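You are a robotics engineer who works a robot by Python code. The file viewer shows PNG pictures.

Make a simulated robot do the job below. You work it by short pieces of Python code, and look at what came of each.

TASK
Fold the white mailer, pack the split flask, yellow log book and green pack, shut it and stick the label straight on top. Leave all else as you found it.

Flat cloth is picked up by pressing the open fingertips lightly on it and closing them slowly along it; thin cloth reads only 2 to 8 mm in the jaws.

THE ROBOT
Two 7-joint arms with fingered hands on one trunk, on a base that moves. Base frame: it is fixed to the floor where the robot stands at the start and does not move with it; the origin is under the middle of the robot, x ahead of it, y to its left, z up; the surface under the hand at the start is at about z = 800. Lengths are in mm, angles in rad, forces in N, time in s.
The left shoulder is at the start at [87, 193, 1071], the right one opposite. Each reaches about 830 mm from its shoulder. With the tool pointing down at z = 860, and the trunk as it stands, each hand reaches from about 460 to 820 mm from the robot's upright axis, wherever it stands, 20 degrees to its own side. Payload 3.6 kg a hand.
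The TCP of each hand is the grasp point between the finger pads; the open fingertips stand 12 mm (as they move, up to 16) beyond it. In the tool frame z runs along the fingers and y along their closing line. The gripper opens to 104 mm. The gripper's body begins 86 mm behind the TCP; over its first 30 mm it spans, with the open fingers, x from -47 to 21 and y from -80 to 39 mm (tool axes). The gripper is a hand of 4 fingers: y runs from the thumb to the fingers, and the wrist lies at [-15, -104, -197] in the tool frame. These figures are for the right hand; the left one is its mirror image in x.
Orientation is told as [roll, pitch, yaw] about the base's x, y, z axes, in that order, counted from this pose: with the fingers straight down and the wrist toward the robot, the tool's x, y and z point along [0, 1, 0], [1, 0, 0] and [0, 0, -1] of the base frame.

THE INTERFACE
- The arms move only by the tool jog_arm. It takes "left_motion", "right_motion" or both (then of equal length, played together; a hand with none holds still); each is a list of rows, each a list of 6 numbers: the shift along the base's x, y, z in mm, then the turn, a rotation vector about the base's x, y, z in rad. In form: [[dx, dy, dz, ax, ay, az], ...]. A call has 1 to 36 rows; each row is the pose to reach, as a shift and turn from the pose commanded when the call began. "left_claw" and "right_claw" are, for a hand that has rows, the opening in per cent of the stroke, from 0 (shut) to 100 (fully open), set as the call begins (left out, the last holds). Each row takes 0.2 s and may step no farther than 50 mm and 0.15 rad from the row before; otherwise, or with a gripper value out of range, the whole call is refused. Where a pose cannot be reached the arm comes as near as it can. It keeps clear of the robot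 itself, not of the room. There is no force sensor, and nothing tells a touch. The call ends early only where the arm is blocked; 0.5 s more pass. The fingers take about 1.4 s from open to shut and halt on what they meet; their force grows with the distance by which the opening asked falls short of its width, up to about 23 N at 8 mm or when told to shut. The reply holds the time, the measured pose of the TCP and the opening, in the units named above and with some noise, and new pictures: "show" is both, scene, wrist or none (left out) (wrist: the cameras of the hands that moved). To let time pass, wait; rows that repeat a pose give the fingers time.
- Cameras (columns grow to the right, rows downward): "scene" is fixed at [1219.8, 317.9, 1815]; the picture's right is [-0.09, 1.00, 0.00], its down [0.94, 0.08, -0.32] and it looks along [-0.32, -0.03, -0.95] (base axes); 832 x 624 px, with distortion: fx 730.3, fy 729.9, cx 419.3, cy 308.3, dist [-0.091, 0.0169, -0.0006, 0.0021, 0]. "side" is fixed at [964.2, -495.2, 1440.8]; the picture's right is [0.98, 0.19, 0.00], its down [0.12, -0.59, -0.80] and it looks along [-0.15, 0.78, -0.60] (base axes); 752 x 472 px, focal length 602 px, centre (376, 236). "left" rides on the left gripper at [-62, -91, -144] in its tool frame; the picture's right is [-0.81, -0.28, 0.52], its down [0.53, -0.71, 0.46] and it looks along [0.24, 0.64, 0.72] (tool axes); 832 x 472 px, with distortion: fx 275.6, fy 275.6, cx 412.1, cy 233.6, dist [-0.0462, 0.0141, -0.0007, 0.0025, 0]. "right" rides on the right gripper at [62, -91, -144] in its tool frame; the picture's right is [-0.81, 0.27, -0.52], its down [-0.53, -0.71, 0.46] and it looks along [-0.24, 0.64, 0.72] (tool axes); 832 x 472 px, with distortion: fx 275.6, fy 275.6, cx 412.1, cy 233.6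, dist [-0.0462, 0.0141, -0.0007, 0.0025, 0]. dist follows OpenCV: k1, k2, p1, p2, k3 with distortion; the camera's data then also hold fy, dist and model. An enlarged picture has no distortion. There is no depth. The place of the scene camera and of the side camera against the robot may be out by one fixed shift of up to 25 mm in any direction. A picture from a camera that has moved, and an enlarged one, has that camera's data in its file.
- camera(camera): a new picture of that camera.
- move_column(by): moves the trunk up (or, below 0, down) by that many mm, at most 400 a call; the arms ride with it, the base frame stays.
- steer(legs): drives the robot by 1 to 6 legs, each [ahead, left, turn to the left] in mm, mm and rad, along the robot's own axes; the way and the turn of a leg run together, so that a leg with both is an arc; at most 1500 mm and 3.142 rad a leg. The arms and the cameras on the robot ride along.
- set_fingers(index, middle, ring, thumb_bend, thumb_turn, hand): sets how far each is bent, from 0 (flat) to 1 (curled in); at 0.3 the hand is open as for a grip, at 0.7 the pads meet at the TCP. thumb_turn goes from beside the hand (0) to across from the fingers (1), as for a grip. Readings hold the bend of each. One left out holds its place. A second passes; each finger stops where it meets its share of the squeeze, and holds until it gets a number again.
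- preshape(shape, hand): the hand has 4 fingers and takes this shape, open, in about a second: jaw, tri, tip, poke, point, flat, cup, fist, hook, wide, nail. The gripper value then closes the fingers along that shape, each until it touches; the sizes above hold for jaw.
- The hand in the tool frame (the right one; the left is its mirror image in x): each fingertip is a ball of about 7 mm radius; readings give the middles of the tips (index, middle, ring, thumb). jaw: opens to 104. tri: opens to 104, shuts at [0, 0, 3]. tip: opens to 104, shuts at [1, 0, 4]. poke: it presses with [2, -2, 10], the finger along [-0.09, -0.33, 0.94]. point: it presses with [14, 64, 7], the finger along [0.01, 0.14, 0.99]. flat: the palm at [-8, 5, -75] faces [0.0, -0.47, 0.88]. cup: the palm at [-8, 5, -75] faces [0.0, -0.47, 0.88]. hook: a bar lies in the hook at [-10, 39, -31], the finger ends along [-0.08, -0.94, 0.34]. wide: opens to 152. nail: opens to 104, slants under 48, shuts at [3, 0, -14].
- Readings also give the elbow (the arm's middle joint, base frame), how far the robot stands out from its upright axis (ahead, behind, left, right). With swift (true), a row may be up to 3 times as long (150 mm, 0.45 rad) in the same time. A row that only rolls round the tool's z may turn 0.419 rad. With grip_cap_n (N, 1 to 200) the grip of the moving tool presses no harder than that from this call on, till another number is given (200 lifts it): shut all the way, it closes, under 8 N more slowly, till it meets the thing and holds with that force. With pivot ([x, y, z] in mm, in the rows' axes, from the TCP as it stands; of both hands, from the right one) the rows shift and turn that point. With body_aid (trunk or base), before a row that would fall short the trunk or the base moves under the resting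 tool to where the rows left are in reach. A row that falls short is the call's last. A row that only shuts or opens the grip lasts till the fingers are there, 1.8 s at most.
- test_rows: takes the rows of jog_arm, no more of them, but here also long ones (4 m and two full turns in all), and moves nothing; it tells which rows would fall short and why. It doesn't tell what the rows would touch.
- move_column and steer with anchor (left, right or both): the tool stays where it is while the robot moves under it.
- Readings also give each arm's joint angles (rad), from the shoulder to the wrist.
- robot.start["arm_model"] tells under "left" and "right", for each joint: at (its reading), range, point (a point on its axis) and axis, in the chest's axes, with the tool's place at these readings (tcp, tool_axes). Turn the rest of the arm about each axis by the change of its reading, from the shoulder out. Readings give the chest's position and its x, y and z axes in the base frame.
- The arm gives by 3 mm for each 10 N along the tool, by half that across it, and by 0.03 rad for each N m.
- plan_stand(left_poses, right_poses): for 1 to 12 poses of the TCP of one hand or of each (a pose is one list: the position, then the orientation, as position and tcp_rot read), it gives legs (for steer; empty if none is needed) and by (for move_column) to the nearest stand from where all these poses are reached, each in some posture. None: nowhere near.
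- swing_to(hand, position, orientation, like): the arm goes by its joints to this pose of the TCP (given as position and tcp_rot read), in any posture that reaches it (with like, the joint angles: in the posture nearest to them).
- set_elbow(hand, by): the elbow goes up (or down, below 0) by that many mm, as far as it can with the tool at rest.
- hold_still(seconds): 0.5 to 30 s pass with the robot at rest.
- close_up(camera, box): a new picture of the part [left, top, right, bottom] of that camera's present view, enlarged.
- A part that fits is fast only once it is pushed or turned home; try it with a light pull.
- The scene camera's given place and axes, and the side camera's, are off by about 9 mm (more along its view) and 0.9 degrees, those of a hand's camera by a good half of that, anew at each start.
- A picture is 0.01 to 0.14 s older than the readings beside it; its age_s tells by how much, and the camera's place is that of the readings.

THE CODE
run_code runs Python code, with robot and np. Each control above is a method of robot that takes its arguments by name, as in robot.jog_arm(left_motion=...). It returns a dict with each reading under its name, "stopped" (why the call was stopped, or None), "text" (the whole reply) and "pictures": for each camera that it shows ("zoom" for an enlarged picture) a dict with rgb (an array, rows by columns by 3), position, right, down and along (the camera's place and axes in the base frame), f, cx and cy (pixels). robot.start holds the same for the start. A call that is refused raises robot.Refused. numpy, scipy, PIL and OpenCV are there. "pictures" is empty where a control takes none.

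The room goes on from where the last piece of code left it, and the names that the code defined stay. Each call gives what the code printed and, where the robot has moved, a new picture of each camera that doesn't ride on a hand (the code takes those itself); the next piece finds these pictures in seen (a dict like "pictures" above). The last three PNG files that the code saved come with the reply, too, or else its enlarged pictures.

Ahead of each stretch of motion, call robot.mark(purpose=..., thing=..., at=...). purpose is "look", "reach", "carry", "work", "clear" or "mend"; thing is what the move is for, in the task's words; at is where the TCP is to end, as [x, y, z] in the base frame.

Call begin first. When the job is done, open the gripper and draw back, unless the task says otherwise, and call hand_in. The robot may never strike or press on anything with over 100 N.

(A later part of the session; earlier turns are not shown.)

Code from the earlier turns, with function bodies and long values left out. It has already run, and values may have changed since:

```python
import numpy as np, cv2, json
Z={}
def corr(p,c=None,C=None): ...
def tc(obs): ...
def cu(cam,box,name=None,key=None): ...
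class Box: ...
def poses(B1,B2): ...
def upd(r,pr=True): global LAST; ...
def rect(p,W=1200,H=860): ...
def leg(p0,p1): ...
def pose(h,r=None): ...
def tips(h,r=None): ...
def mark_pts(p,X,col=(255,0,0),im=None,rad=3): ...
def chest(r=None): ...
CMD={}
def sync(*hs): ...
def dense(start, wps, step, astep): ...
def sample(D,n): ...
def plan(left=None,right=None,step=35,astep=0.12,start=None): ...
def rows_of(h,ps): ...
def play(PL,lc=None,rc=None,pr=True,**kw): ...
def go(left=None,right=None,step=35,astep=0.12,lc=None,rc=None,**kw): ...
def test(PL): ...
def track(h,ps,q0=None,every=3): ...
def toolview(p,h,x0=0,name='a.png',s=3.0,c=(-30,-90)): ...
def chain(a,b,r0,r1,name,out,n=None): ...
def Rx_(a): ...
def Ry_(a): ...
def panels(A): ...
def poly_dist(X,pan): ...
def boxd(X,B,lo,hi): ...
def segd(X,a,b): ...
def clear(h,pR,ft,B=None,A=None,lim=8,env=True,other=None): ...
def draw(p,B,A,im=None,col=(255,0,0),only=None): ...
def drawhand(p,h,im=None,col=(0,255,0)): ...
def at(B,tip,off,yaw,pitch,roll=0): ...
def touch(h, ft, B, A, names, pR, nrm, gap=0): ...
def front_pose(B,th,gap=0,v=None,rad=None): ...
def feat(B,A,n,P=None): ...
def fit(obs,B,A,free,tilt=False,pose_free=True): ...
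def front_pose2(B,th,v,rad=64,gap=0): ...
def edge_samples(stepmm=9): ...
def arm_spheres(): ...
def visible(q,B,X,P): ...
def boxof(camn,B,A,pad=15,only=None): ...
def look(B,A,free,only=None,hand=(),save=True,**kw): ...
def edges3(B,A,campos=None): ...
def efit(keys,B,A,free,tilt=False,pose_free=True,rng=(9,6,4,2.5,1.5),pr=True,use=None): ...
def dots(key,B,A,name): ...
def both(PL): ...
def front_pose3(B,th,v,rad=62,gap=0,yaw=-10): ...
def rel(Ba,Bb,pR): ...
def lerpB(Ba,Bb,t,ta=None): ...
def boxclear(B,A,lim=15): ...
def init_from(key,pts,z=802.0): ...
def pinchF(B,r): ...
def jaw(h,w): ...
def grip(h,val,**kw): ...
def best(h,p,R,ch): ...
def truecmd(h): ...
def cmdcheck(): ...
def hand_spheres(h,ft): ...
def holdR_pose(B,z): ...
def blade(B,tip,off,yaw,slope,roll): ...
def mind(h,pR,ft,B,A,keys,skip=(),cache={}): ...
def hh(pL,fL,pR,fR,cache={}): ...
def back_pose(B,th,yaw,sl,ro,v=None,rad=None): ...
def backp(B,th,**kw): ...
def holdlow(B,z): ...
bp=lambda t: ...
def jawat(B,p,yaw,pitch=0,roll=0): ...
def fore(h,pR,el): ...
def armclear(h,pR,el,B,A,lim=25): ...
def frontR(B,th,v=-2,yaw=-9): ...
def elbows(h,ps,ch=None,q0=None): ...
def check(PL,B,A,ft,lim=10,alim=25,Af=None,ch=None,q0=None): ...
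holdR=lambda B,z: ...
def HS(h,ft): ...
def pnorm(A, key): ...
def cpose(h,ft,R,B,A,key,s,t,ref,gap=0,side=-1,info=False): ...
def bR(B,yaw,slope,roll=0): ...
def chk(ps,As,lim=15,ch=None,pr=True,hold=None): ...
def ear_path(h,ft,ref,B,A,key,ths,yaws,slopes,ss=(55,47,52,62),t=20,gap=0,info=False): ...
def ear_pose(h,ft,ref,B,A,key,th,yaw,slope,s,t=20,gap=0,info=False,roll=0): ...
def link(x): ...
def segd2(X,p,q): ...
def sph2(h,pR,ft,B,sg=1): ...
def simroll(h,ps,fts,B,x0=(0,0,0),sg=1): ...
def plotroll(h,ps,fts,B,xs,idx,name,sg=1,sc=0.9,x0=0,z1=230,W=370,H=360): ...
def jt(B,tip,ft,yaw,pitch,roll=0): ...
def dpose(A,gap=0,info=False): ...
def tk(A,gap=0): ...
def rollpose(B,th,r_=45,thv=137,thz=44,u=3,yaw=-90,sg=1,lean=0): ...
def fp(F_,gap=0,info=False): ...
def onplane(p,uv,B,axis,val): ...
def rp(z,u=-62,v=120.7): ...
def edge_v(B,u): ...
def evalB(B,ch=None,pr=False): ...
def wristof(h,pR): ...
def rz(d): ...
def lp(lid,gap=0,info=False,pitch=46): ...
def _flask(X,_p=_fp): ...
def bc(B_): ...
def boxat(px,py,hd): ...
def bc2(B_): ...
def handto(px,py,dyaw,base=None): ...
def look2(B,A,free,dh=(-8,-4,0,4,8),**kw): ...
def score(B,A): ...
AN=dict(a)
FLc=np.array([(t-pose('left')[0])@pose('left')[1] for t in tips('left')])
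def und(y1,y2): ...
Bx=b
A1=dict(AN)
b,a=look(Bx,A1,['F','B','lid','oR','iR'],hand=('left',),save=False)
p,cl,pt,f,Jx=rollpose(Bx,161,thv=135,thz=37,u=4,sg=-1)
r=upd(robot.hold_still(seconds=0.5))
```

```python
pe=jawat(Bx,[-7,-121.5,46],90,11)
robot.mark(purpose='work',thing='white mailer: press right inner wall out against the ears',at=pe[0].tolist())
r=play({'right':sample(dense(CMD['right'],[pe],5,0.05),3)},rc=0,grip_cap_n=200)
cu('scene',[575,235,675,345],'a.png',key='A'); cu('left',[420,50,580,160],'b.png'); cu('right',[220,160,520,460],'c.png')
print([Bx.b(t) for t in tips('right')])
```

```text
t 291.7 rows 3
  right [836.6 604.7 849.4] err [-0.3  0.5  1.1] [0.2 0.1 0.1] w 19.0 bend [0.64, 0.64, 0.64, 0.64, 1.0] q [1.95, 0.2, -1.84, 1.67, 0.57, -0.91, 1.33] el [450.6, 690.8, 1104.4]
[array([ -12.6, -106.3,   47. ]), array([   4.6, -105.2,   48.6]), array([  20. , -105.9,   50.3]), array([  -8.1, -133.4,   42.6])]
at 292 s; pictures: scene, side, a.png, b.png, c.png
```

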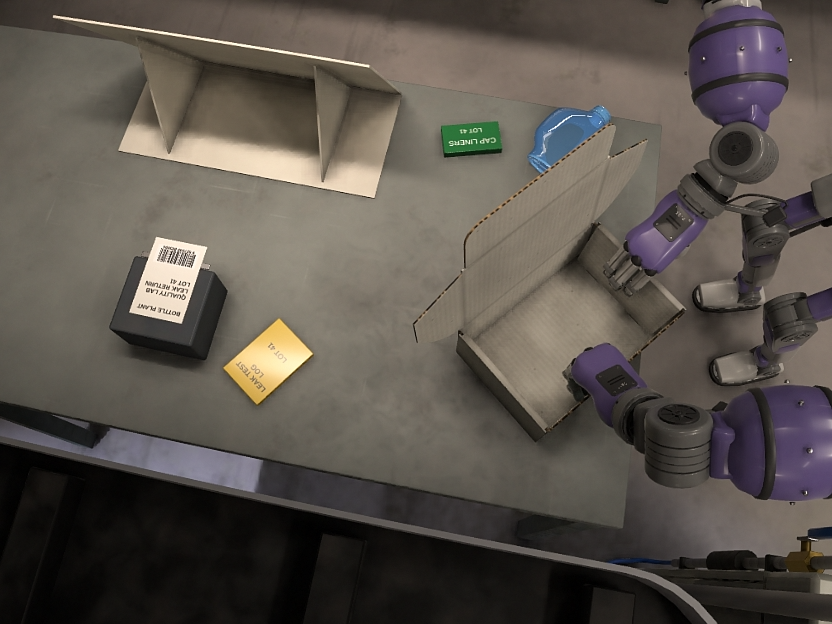

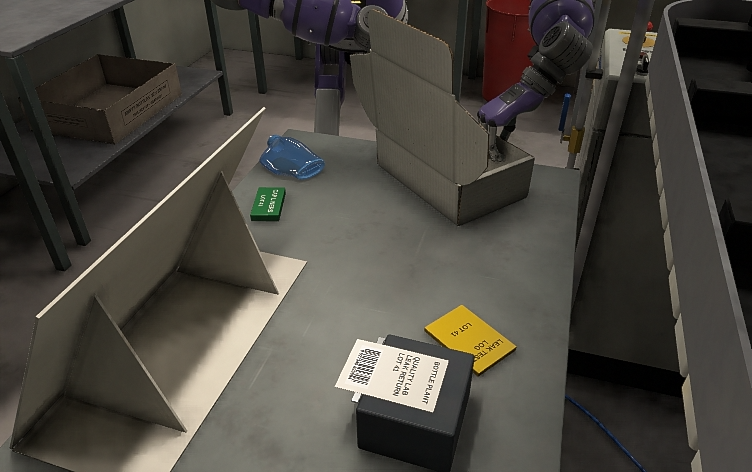

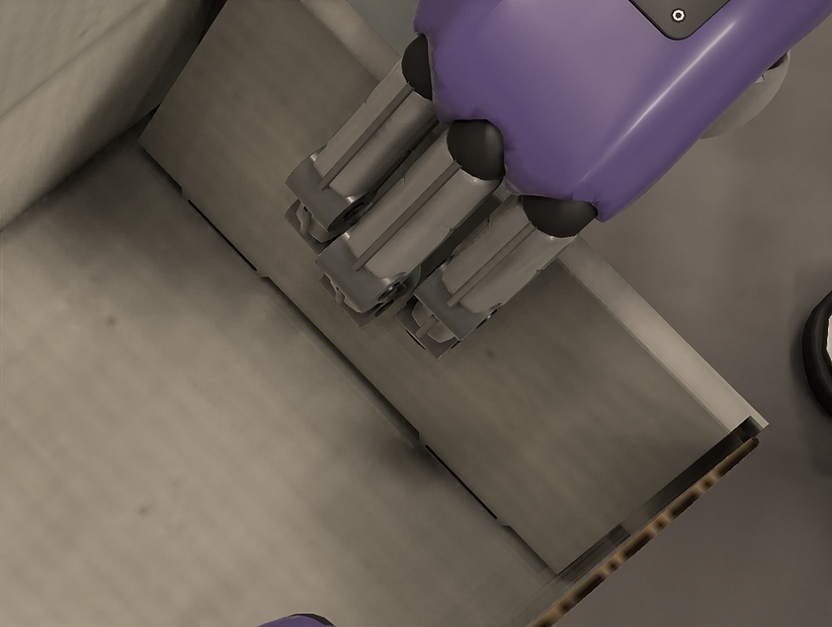

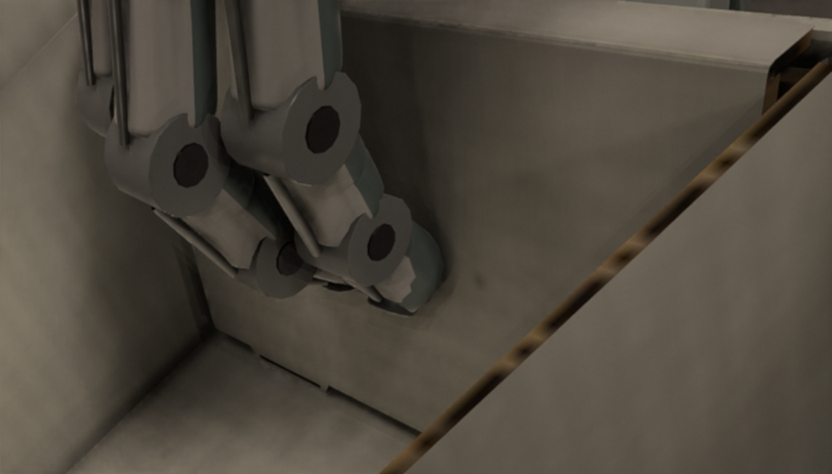

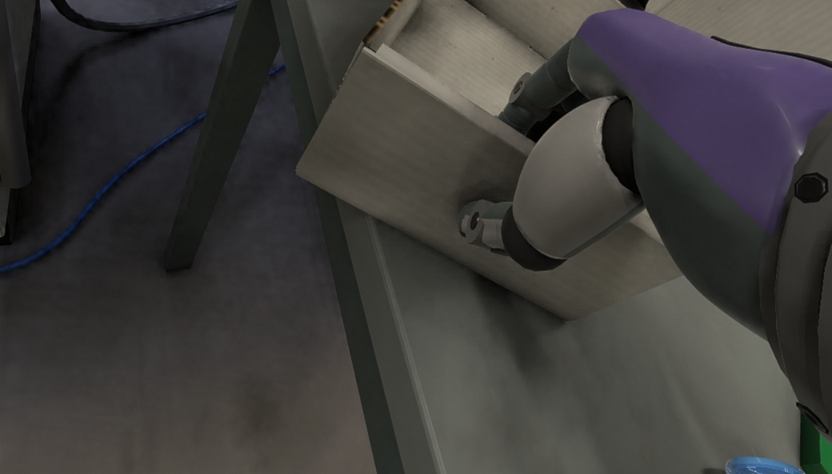

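```python
A1=dict(AN,oR=90,iR=173,eBR=91,eFR=91)
b,a=look(Bx,A1,['F','B','lid','oR','iR'],hand=('left',),save=False)
pA=cu('scene',[575,235,675,345],None,key='A2')
q=corr(Z['A2'])
for uv in [(139,143),(186,196),(262,277),(420,443),(505,526),(556,575)]:
    print(uv,onplane(q,uv,b,2,0),onplane(q,uv,b,2,3))
cu('scene',[655,290,700,335],'a.png',key='A3'); cu('scene',[570,212,615,257],'b.png',key='A4'); cu('left',[555,45,615,95],'c.png',key='L2')
```

```text
box [916.7 513.  802.3] -135.5 tilt [0. 0.] {'F': 87.7, 'eFL': 90, 'B': 85.6, 'eBL': 90, 'eBR': 91, 'eFR': 91, 'lid': -2.0, 'dL': 1.6, 'dR': 0.7, 'tuck': 0, 'oL': 90, 'iL': 180, 'bL': 76, 'oR': 87.5, 'iR': 166.1} cost 81 n 712
(139, 143) [  57.7 -103.5    0. ] [  57.2 -102.2    3. ]
(186, 196) [  39.7 -102.6    0. ] [  39.2 -101.2    3. ]
(262, 277) [  11.7 -102.     0. ] [  11.3 -100.6    3. ]
(420, 443) [ -44.8 -101.1    0. ] [-45.  -99.8   3. ]
(505, 526) [ -73.5 -101.8    0. ] [ -73.6 -100.5    3. ]
(556, 575) [ -90.3 -102.4    0. ] [ -90.4 -101.1    3. ]
at 292 s; pictures: a.png, b.png, c.png
```

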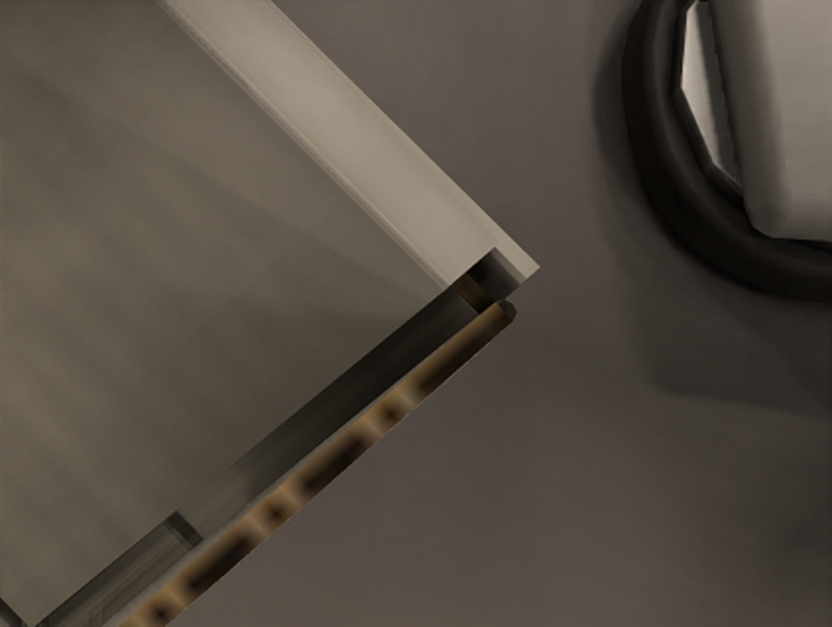

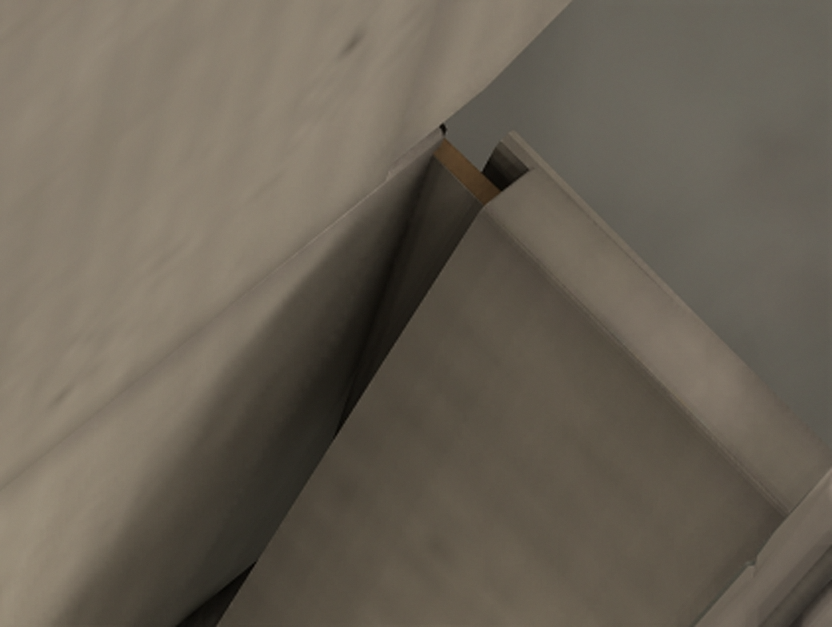

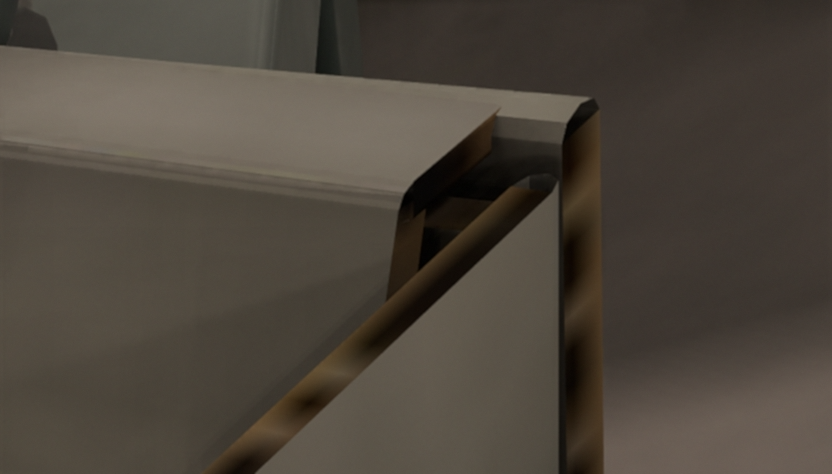

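```python
for uv in [(139,143),(186,196),(262,277),(420,443),(505,526),(556,575)]:
    print(uv,onplane(Z['A2'],uv,b,2,0),onplane(Z['A2'],uv,b,2,3))
for nm,u1,u2 in(('bridge outer',(495,248),(500,107)),('bridge inner',(445,290),(403,195)),('outer top',(540,268),(595,98)),('front top',(508,305),(545,180))):
    X=tc([('A3',)+u1,('L2',)+u2]); X=X[0] if isinstance(X,tuple) else X
    print(nm,b.b(X))
print([b.b(t) for t in tips('right')])
cu('left',[440,100,520,160],'a.png',key='L3'); cu('scene',[590,255,635,290],'b.png',key='A5'); cu('scene',[615,285,660,335],'c.png',key='A6')
```

```text
(139, 143) [  74.7 -100.3    0. ] [ 74.2 -99.    3. ]
(186, 196) [ 56.3 -99.4   0. ] [ 55.8 -98.1   3. ]
(262, 277) [ 27.7 -98.9   0. ] [ 27.3 -97.6   3. ]
(420, 443) [-30.2 -98.2   0. ] [-30.3 -96.9   3. ]
(505, 526) [-59.4 -99.    0. ] [-59.5 -97.7   3. ]
(556, 575) [-76.7 -99.7   0. ] [-76.7 -98.3   3. ]
bridge outer [ -79.8 -124.5   84.8]
bridge inner [ -79.7 -117.7   84.9]
outer top [ -83.8 -126.4   84.3]
front top [ -84.4 -122.    83.1]
[array([ -12.5, -105.7,   47. ]), array([   4.7, -104.8,   48.6]), array([  20.1, -105.6,   50.3]), array([  -8.2, -132.8,   42.6])]
at 292 s; pictures: a.png, b.png, c.png
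```

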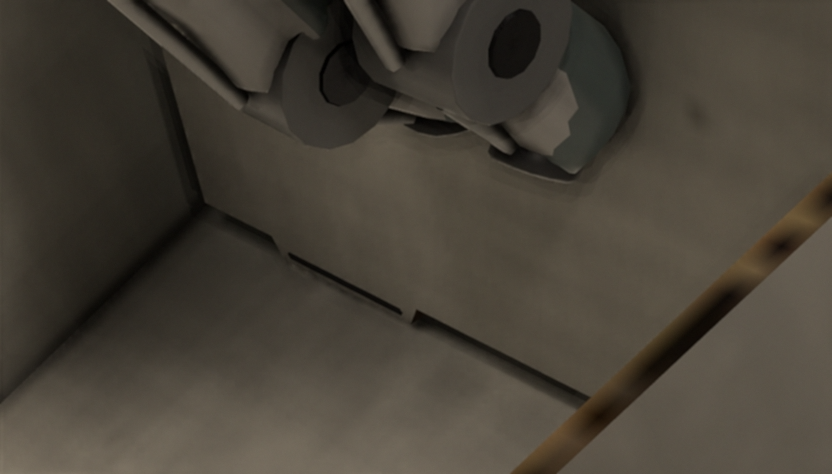

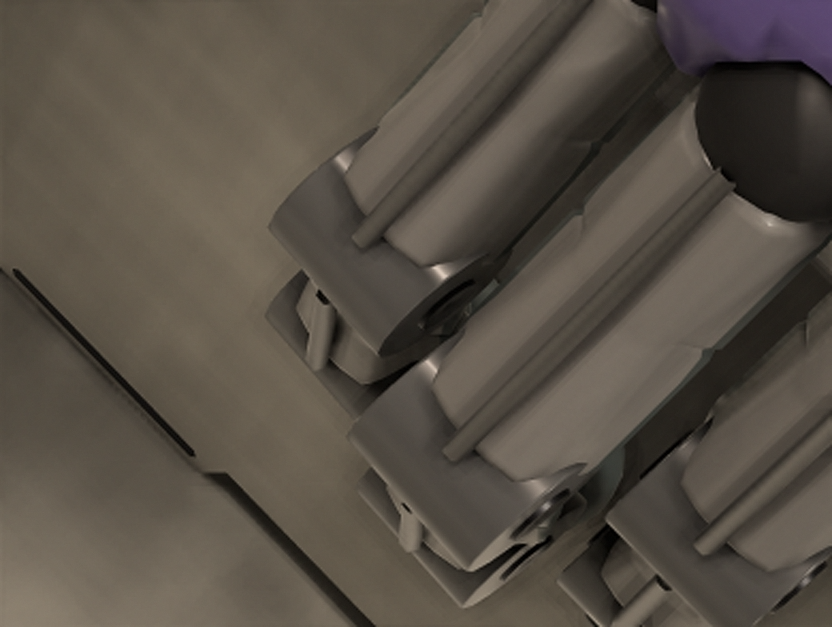

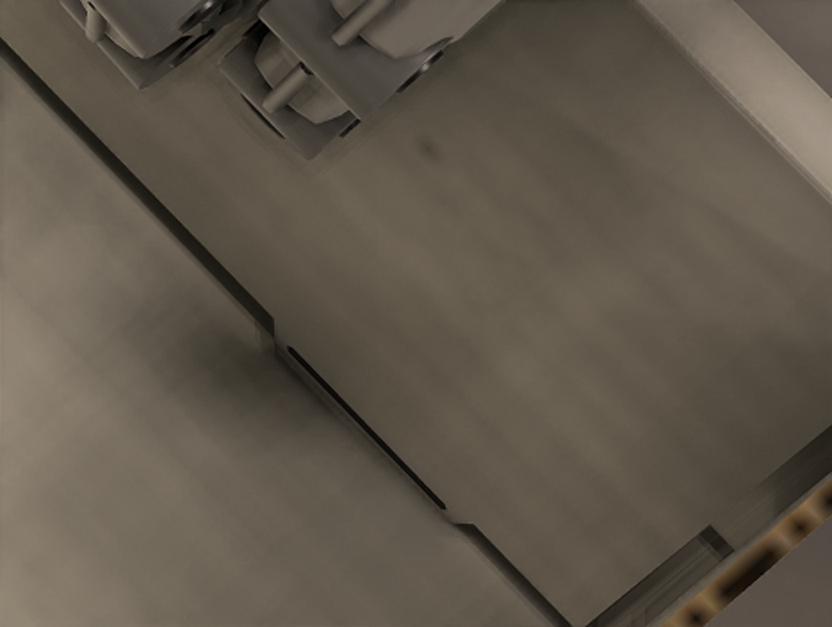

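```python
Bx=b; AN.update(F=a['F'],B=a['B'],lid=a['lid'],oR=90,iR=166,bR=88,eBR=90,eFR=90)
for z in (32,27,22):
  for pt in (0,5,10):
    p=jawat(Bx,[-7,-117,z],90,pt); Jx=jaw('right',24)
    print(z,pt,Bx.b(p[0]+p[1]@Jx[1]),Bx.b(p[0]+p[1]@Jx[3]),clear('right',p,Jx,Bx,AN,lim=14,other=(pose('left'),FLc)))
    C,rr_,N=hand_spheres('right',Jx); X=(p[0]+C@p[1].T-Bx.o)@Bx.R; P=panels(AN)
    d=np.minimum.reduce([poly_dist(X,P[k]) for k in('oR','bR','iR')])-rr_
    print('    ',[(N[i],round(float(d[i]))) for i in np.argsort(d) if not N[i].endswith(('_tip','3'))][:5])
```

```text
32 0 [  4.  -98.   27.5] [  -7.  -137.    29.3] eFR:thumb_tip 6; eBR:thumb_tip 11; oR:thumb_tip 2; iR:middle_tip -1
     [('thumb2', 13), ('index2', 13), ('thumb2', 14), ('thumb2', 14), ('thumb1', 15)]
32 5 [  4.  -97.7  29.2] [  -7.  -136.7   27.6] eFR:thumb_tip 5; eBR:thumb_tip 10; oR:thumb_tip 2; iR:middle_tip -0
     [('index2', 12), ('thumb2', 14), ('middle2', 15), ('ring2', 16), ('index2', 16)]
32 10 [  4.  -97.5  30.9] [  -7.  -136.2   25.9] eFR:thumb_tip 5; eBR:thumb_tip 10; oR:thumb_tip 1; iR:middle_tip 0
     [('index2', 12), ('index2', 15), ('ring2', 15), ('middle2', 15), ('thumb2', 16)]
27 0 [  4.  -98.   22.5] [  -7.  -137.    24.3] eFR:thumb_tip 6; eBR:thumb_tip 10; oR:thumb_tip 2; bR:thumb1 14; iR:middle_tip -2
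     [('index2', 11), ('thumb2', 13), ('thumb2', 14), ('thumb1', 14), ('middle2', 14)]
27 5 [  4.  -97.7  24.2] [  -7.  -136.7   22.6] eFR:thumb_tip 5; eBR:thumb_tip 10; oR:thumb_tip 2; bR:palm 14; iR:middle_tip -1
     [('index2', 11), ('palm', 14), ('palm', 14), ('palm', 14), ('middle2', 14)]
27 10 [  4.  -97.5  25.9] [  -7.  -136.2   20.9] eFR:thumb_tip 5; eBR:thumb_tip 10; oR:thumb_tip 1; bR:palm 13; iR:middle_tip -1
     [('index2', 11), ('palm', 13), ('palm', 13), ('palm', 13), ('palm', 13)]
22 0 [  4.  -98.   17.5] [  -7.  -137.    19.3] base:middle_tip 10; eFR:thumb_tip 6; eBR:thumb_tip 10; oR:thumb_tip 2; bR:palm 11; iR:middle_tip -3
     [('index2', 10), ('palm', 11), ('palm', 11), ('palm', 11), ('palm', 12)]
22 5 [  4.  -97.7  19.2] [  -7.  -136.7   17.6] base:middle_tip 12; eFR:thumb_tip 5; eBR:thumb_tip 10; oR:thumb_tip 2; bR:palm 9; iR:middle_tip -3; table:thumb_tip 14
     [('palm', 9), ('palm', 9), ('palm', 9), ('index2', 10), ('palm', 12)]
22 10 [  4.  -97.5  20.9] [  -7.  -136.2   15.9] base:thumb_tip 11; eFR:thumb_tip 5; eBR:thumb_tip 9; oR:thumb_tip 1; bR:palm 8; iR:middle_tip -2; table:thumb_tip 12
     [('palm', 8), ('palm', 8), ('palm', 8), ('palm', 9), ('palm', 9)]
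at 292 s; pictures: none, as the robot has not moved
```

```python
p1=jawat(Bx,[-7,-117,25],90,4); p2=jawat(Bx,[-7,-121.5,27.5],90,8)
robot.mark(purpose='mend',thing='white mailer: press right inner wall lower down',at=p2[0].tolist())
r=play({'right':[CMD['right']]+sample(dense(CMD['right'],[p1],7,0.05),3)},rc=28)
if not r['stopped']:
    r=play({'right':sample(dense(CMD['right'],[p2],5,0.05),4)},rc=0)
cu('scene',[575,235,675,345],'a.png',key='A'); cu('left',[420,50,580,160],'b.png'); cu('right',[220,160,520,460],'c.png')
print([Bx.b(t) for t in tips('right')])
```

```text
t 294.1 rows 4
  right [840.  601.7 829.4] err [0.3 0.3 2.1] [ 0.   0.  -0.1] w 27.7 bend [0.6, 0.59, 0.6, 0.61, 1.0] q [1.97, 0.13, -1.88, 1.53, 0.77, -0.86, 1.21] el [472.4, 692.8, 1113.1]
t 295.4 rows 4
  right [836.8 606.2 829.1] err [ 0.2  1.6 -0.7] [ 0.1 -0.  -0. ] w 17.3 bend [0.66, 0.65, 0.64, 0.65, 1.0] q [1.94, 0.17, -1.87, 1.61, 0.62, -0.87, 1.29] el [462.4, 690.7, 1103.5]
[array([ -13.3, -108.5,   25.5]), array([   2.3, -107.9,   26.1]), array([  20.4, -107.4,   29.1]), array([  -8.4, -132.4,   24. ])]
at 296 s; pictures: scene, side, a.png, b.png, c.png
```

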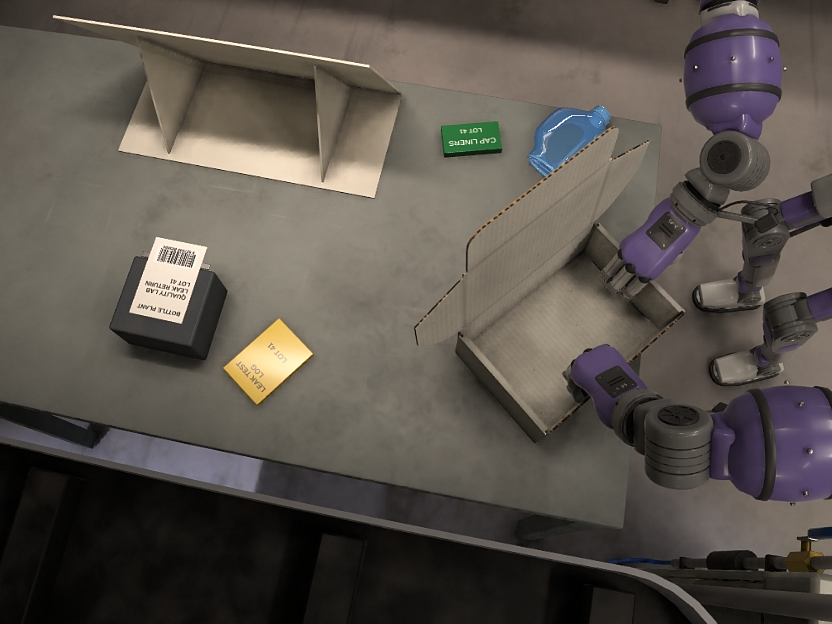

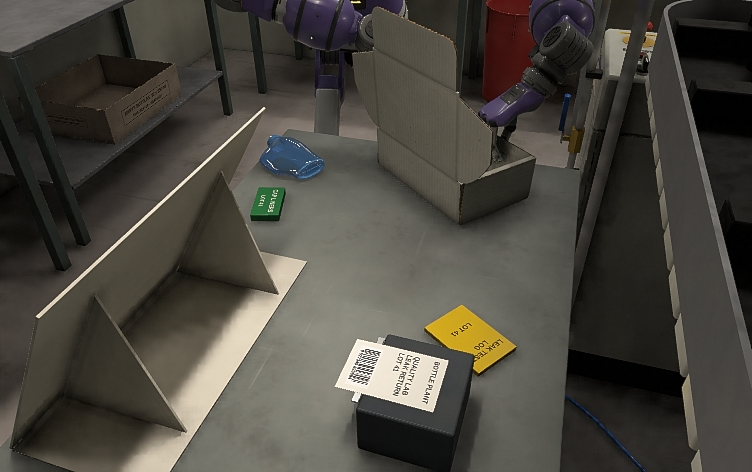

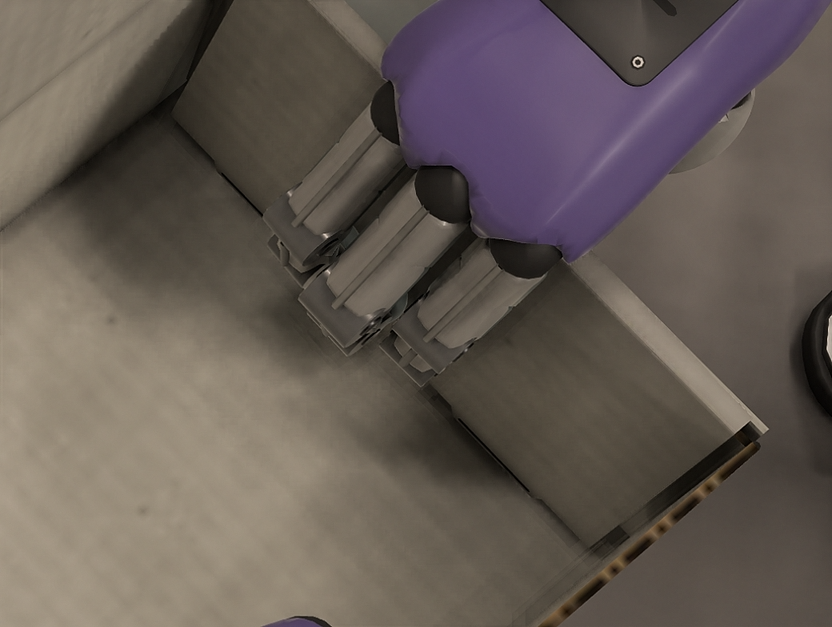

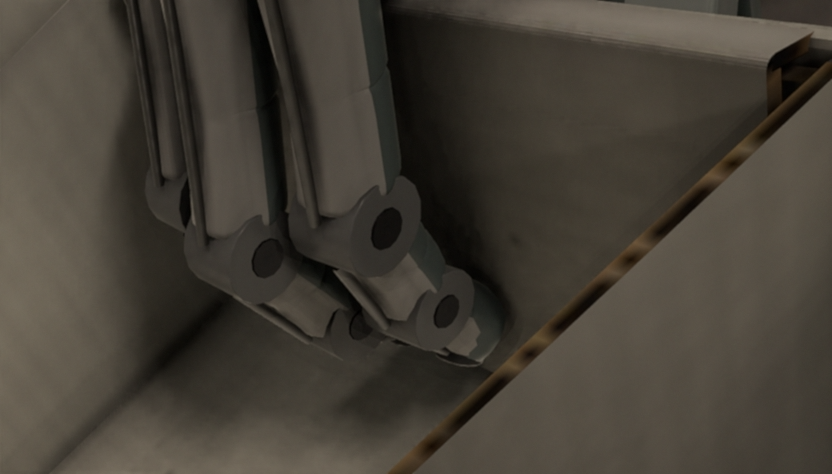

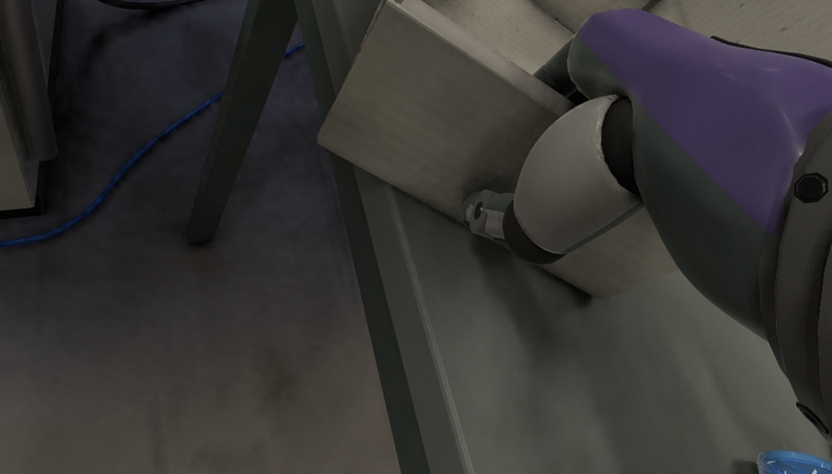

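```python
A1=dict(AN,iR=175,bR=75)
b,a=look(Bx,A1,['F','B','lid','oR','iR'],hand=('left','right'),tilt=True)
cu('scene',[575,235,675,345],None,key='A2')
for uv in [(173,113),(218,167),(455,413),(535,500),(590,548)]:
    print(uv,onplane(Z['A2'],uv,b,2,0),onplane(Z['A2'],uv,b,2,3))
print([b.b(t) for t in tips('right')], b.b(pose('left')[0]))
cu('scene',[615,285,660,335],'c.png',key='A6')
```

```text
box [918.7 510.6 807. ] -135.42 tilt [-0.2 -1.4] {'F': 87.7, 'eFL': 90, 'B': 84.9, 'eBL': 90, 'eBR': 90, 'eFR': 90, 'lid': -1.2, 'dL': 1.6, 'dR': 0.7, 'tuck': 0, 'oL': 90, 'iL': 180, 'bL': 76, 'oR': 89.1, 'iR': 179.6, 'bR': 75} cost 77 n 958
(173, 113) [  73.7 -113.     0. ] [  73.2 -111.7    3. ]
(218, 167) [  55.5 -111.6    0. ] [  55.1 -110.3    3. ]
(455, 413) [ -30.8 -111.7    0. ] [ -30.9 -110.4    3. ]
(535, 500) [ -60. -111.    0.] [ -60.  -109.7    3. ]
(590, 548) [ -77.6 -112.8    0. ] [ -77.6 -111.4    3. ]
[array([ -13.2, -111.6,   20.7]), array([   2.4, -111. ,   20.9]), array([  20.6, -110.6,   23.5]), array([  -8.4, -135.6,   19. ])] [-79.1  25.3  44.5]
at 296 s; pictures: a.png, b.png, c.png
```

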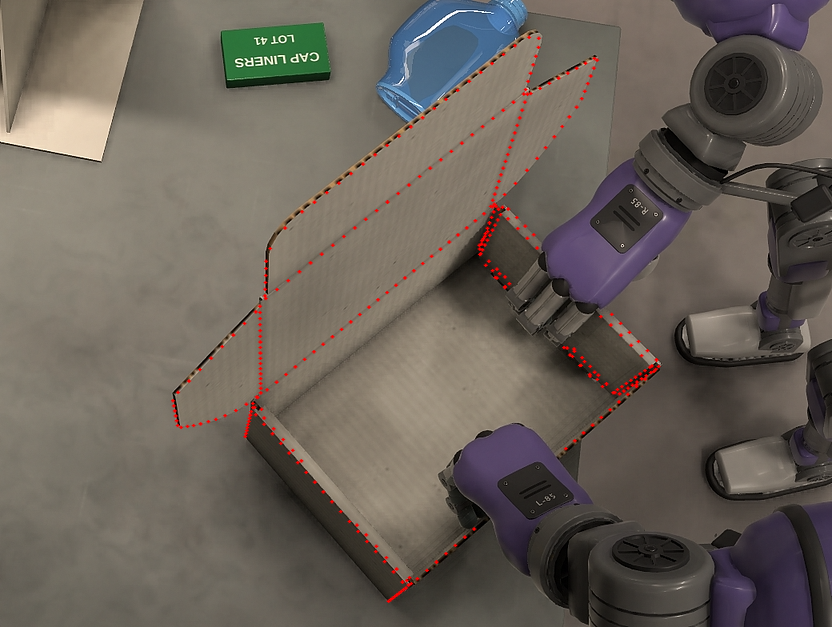

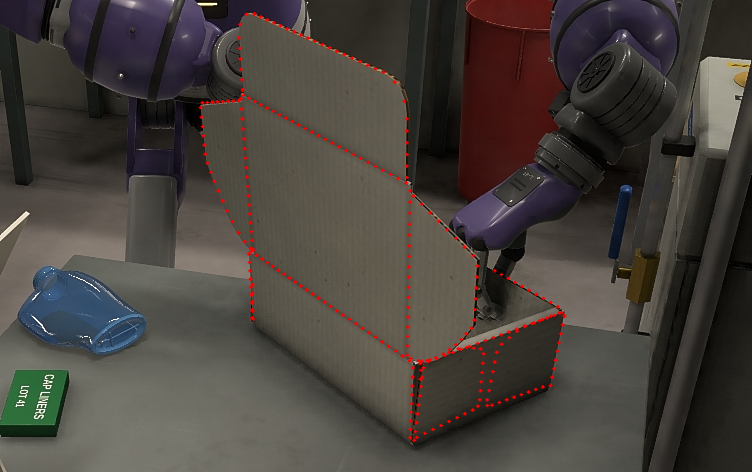

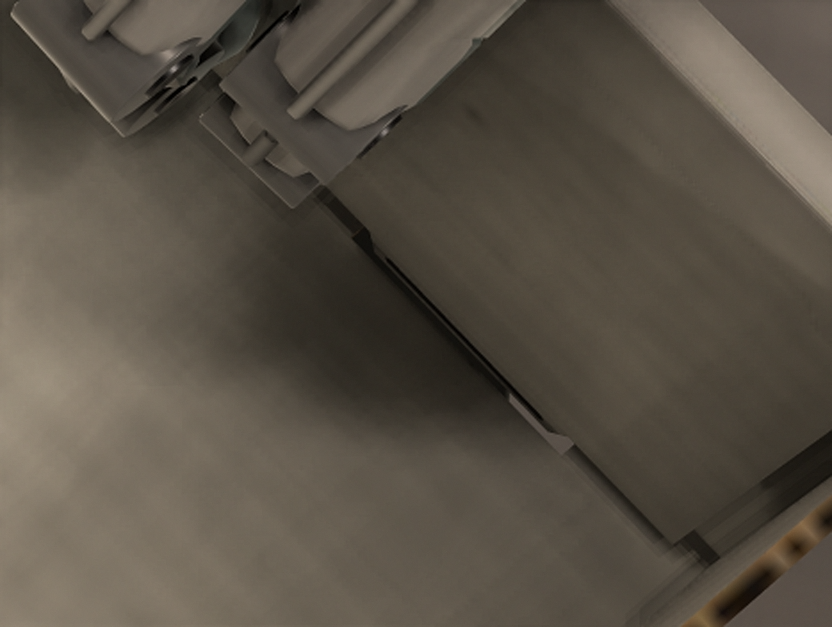

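```python
for nm,uv in [('slot in a',(354,238)),('slot in b',(562,452)),('tab a',(375,252)),('tab b',(552,432)),('wall corner',(676,541))]:
    print(nm,onplane(Z['A6'],uv,b,2,0),onplane(Z['A6'],uv,b,2,3))
cu('left',[560,45,620,95],'a.png',key='L2'); cu('scene',[655,290,700,335],'b.png',key='A3'); cu('scene',[585,245,625,280],'c.png',key='A5')
```

```text
slot in a [ -27.6 -116.     0. ] [ -27.7 -114.6    3. ]
slot in b [ -61.  -116.2    0. ] [ -61.  -114.8    3. ]
tab a [ -30.3 -116.7    0. ] [ -30.4 -115.3    3. ]
tab b [ -58.5 -117.     0. ] [ -58.6 -115.6    3. ]
wall corner [ -76.7 -118.7    0. ] [ -76.7 -117.3    3. ]
at 296 s; pictures: a.png, b.png, c.png
```

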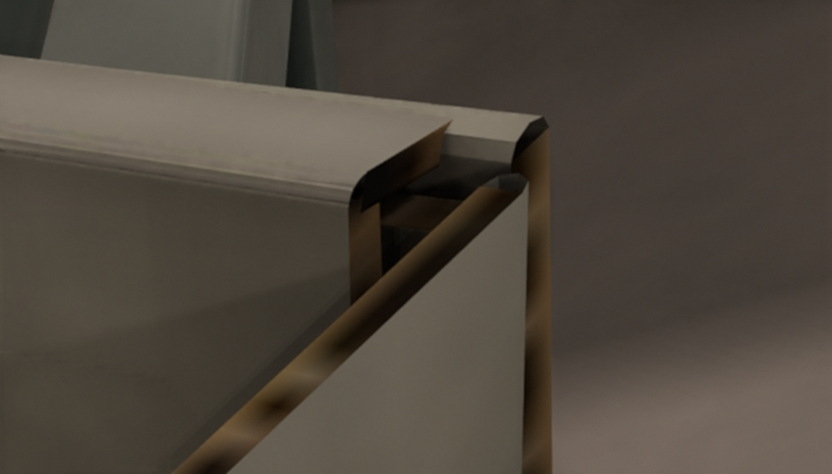

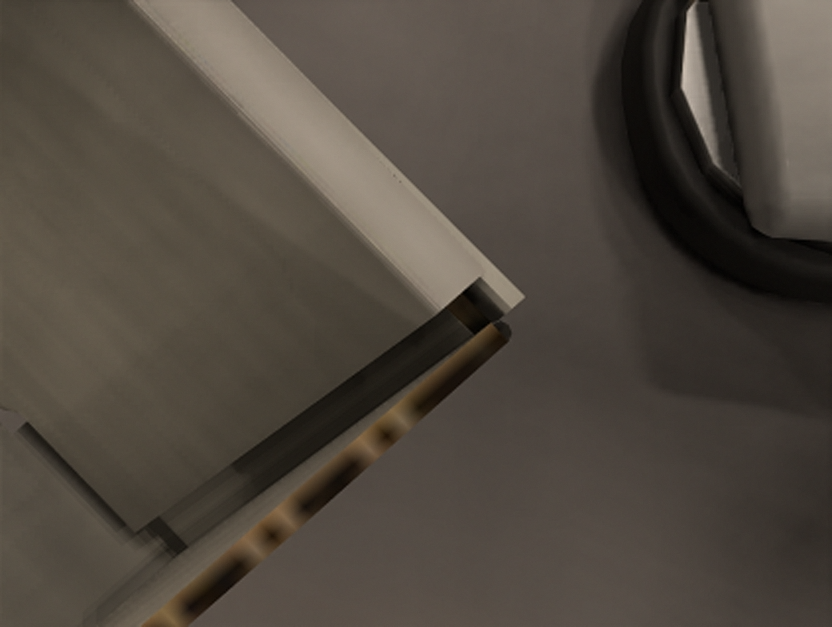

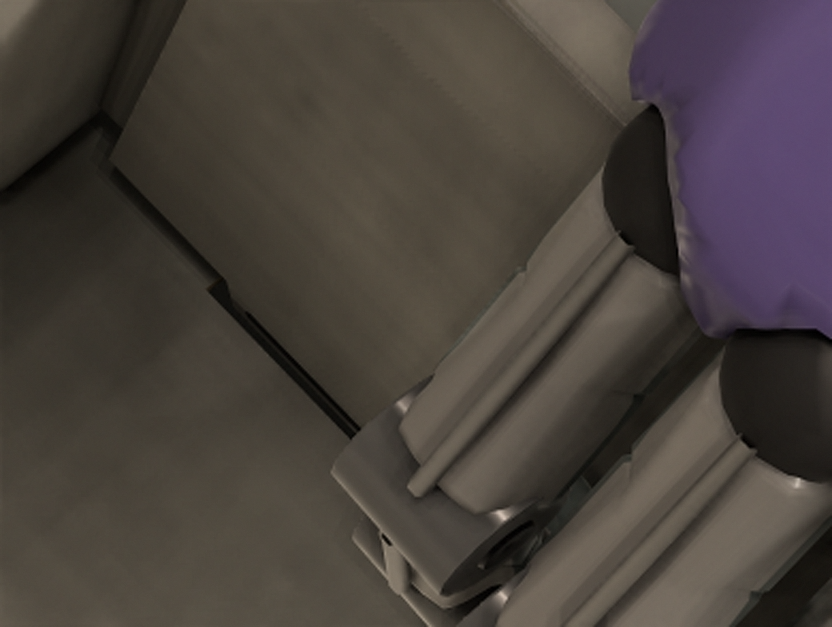

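```python
p3=jawat(Bx,[-7,-122,18],90,0)
robot.mark(purpose='work',thing='white mailer: press right inner wall down into its slots',at=p3[0].tolist())
r=play({'right':sample(dense(CMD['right'],[p3],5,0.05),4)})
cu('left',[560,45,620,95],'a.png',key='L2'); cu('scene',[615,285,660,335],'b.png',key='A6'); cu('scene',[585,245,625,280],'c.png',key='A5')
print([Bx.b(t) for t in tips('right')])
```

```text
t 297.1 rows 4
  right [836.7 605.4 825.3] err [0.5 0.5 5. ] [-0.2 -0.3  0. ] w 13.0 bend [0.7, 0.68, 0.67, 0.67, 1.0] q [1.98, 0.11, -1.87, 1.5, 0.88, -0.87, 1.13] el [479.8, 690.9, 1114.4]
[array([ -12.8, -111.6,   20.6]), array([   3.1, -110.1,   20.8]), array([  18.5, -108. ,   24.6]), array([  -7.7, -130.4,   21.6])]
at 297 s; pictures: scene, side, a.png, b.png, c.png
```

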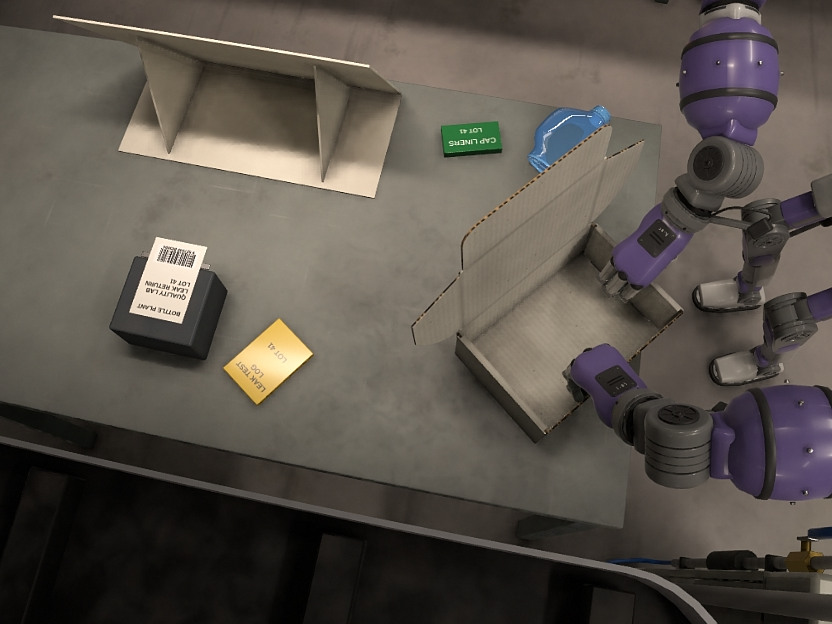

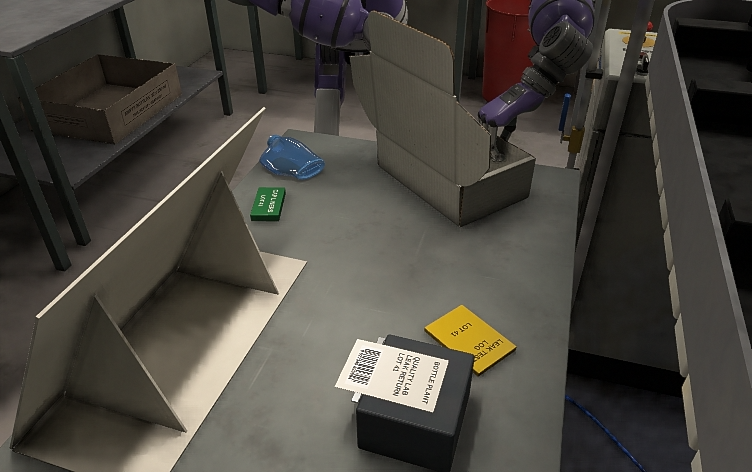

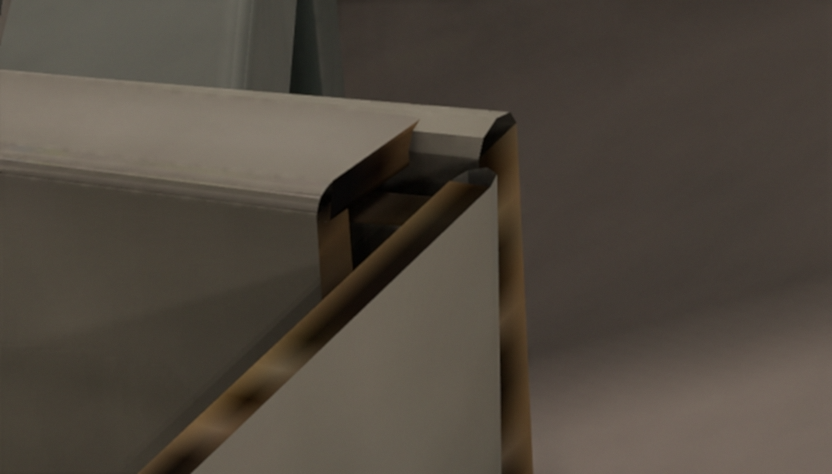

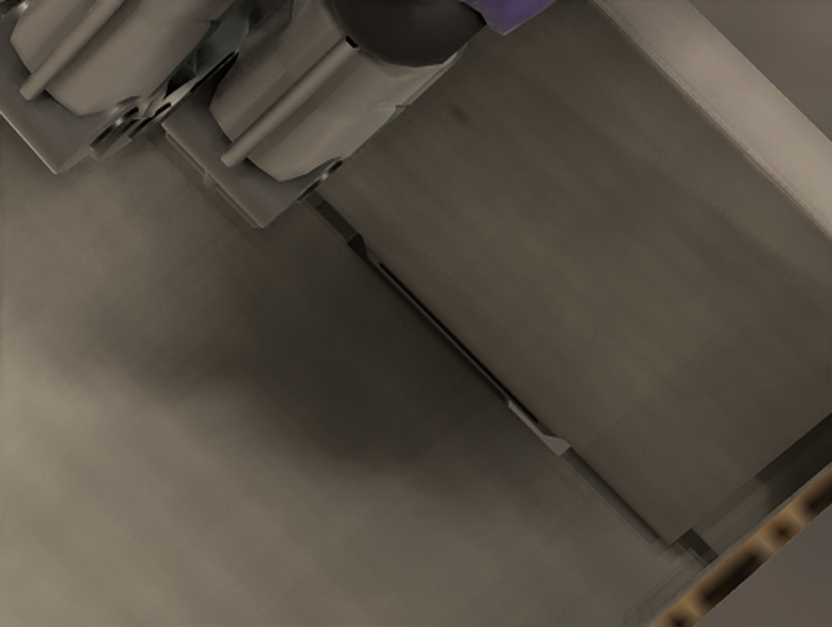

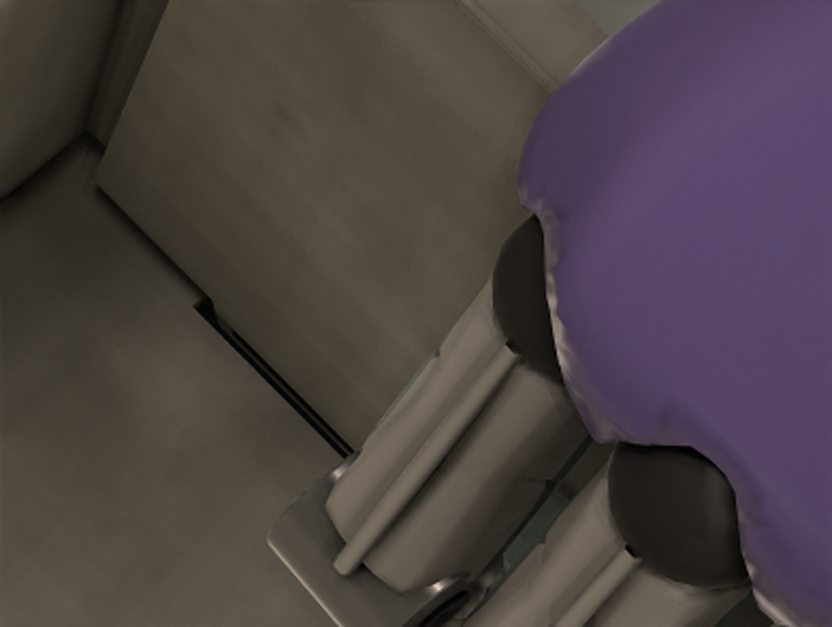

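```python
b,a=look(b,dict(AN,iR=180,bR=80),['F','B','lid','oR'],save=False)
Bx=Box(b.o[0],b.o[1],b.hd,802.3); b,a=efit(['A','B'],Bx,a,['F','B','lid','oR']); Bx=b; AN=dict(a)
J25=jaw('right',28)
p0=pose('right'); pb=Bx.b(p0[0]); print(pb)
Wp=[jawat(Bx,[-5,-122.5,50],90,2)+(20,),jawat(Bx,[0,-123,98],90,6)+(25,),at(Bx,[8,-121,105],J25[1],90,8)+(20,)]
robot.mark(purpose='reach',thing='white mailer: top of the right side wall',at=Wp[-1][0].tolist())
PL=plan(right=Wp); PL['right']=[jawat(Bx,[-7,-122,23],90,0)]*2+PL['right'][1:]
for p in PL['right']: print(Bx.b(p[0]).round(),clear('right',p,J25,Bx,AN,lim=8,other=(pose('left'),FLc)))
```

```text
box [919.5 508.9 807. ] -135.43 tilt [0. 0.] {'F': 87.1, 'eFL': 90, 'B': 85.1, 'eBL': 90, 'eBR': 90, 'eFR': 90, 'lid': -1.4, 'dL': 1.6, 'dR': 0.7, 'tuck': 0, 'oL': 90, 'iL': 180, 'bL': 76, 'oR': 87.8, 'iR': 180, 'bR': 80} cost 76 n 605
box [918.6 509.6 802.3] -135.27 tilt [0. 0.] {'F': 86.6, 'eFL': 90, 'B': 85.6, 'eBL': 90, 'eBR': 90, 'eFR': 90, 'lid': -2.1, 'dL': 1.6, 'dR': 0.7, 'tuck': 0, 'oL': 90, 'iL': 180, 'bL': 76, 'oR': 87.3, 'iR': 180, 'bR': 80} cost 70 n 606
[  -9.2 -125.7   23. ]
[  -7. -122.   23.] oR:thumb_tip 8
[  -7. -122.   23.] oR:thumb_tip 8
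[  -4. -123.   56.] oR:thumb_tip 7
[  -2. -123.   79.] oR:thumb_tip 6; bR:thumb_tip 7
[  -0. -126.   99.] 
[  -3. -142.  107.]
at 297 s; pictures: 643_zoom.png, 644_zoom.png
```

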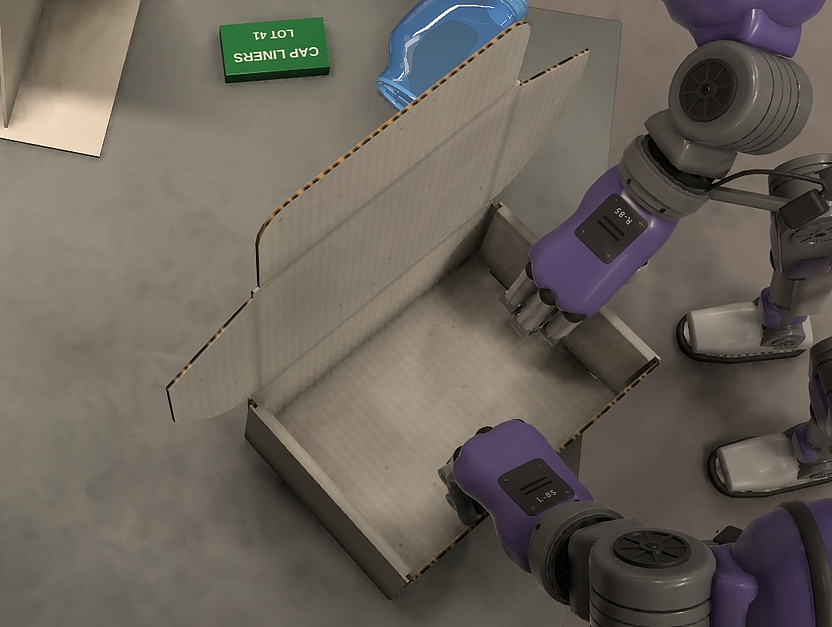

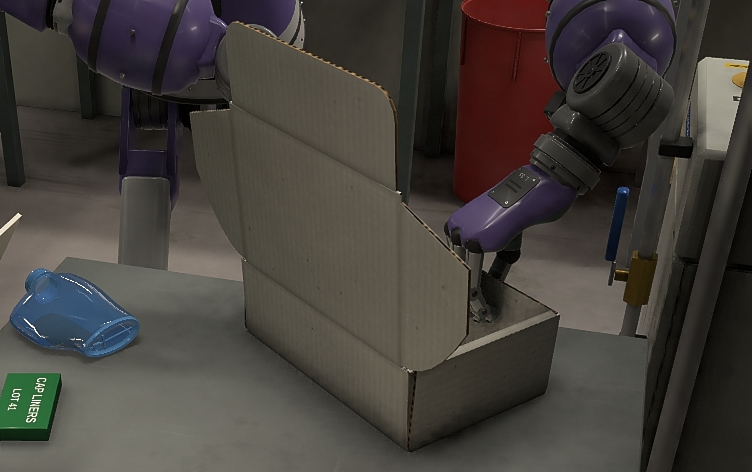

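```python
Wp=[jawat(Bx,[-6,-124.5,50],90,2)+(20,),jawat(Bx,[-1,-125,98],90,6)+(25,),at(Bx,[8,-123,105],J25[1],90,8)+(20,)]
st=jawat(Bx,[-9,-125,22],90,0)
PL=plan(right=Wp,start={'right':st}); PL['right']=[st]+PL['right']
r=play(PL,rc=27)
b,a=look(Bx,AN,['F','B','lid','oR','iR'],hand=('left','right'),save=False)
cu('scene',[575,215,695,345],'a.png',key='A2'); cu('left',[420,30,620,160],'b.png',key='L2'); cu('right',[220,160,520,460],'c.png')
print([b.b(t) for t in tips('right')])
```

```text
t 298.8 rows 6
  right [818.1 613.6 911.4] err [-1.  -0.7  2.6] [-0.2 -0.1 -0.2] w 27.4 bend [0.59, 0.6, 0.59, 0.59, 1.0] q [2.11, 0.26, -1.8, 1.79, 0.78, -0.97, 1.26] el [435.1, 686.3, 1158.1]
box [916.9 511.1 802.3] -135.19 tilt [0. 0.] {'F': 87.2, 'eFL': 90, 'B': 85.4, 'eBL': 90, 'eBR': 90, 'eFR': 90, 'lid': -1.6, 'dL': 1.6, 'dR': 0.7, 'tuck': 0, 'oL': 90, 'iL': 180, 'bL': 76, 'oR': 87.4, 'iR': 179.8, 'bR': 80} cost 110 n 1038
[array([  -8.2, -121.5,  108.8]), array([   8.3, -120.3,  109.1]), array([  26. , -120.7,  112.4]), array([  -2.1, -163.6,  103. ])]
at 299 s; pictures: scene, side, a.png, b.png, c.png
```

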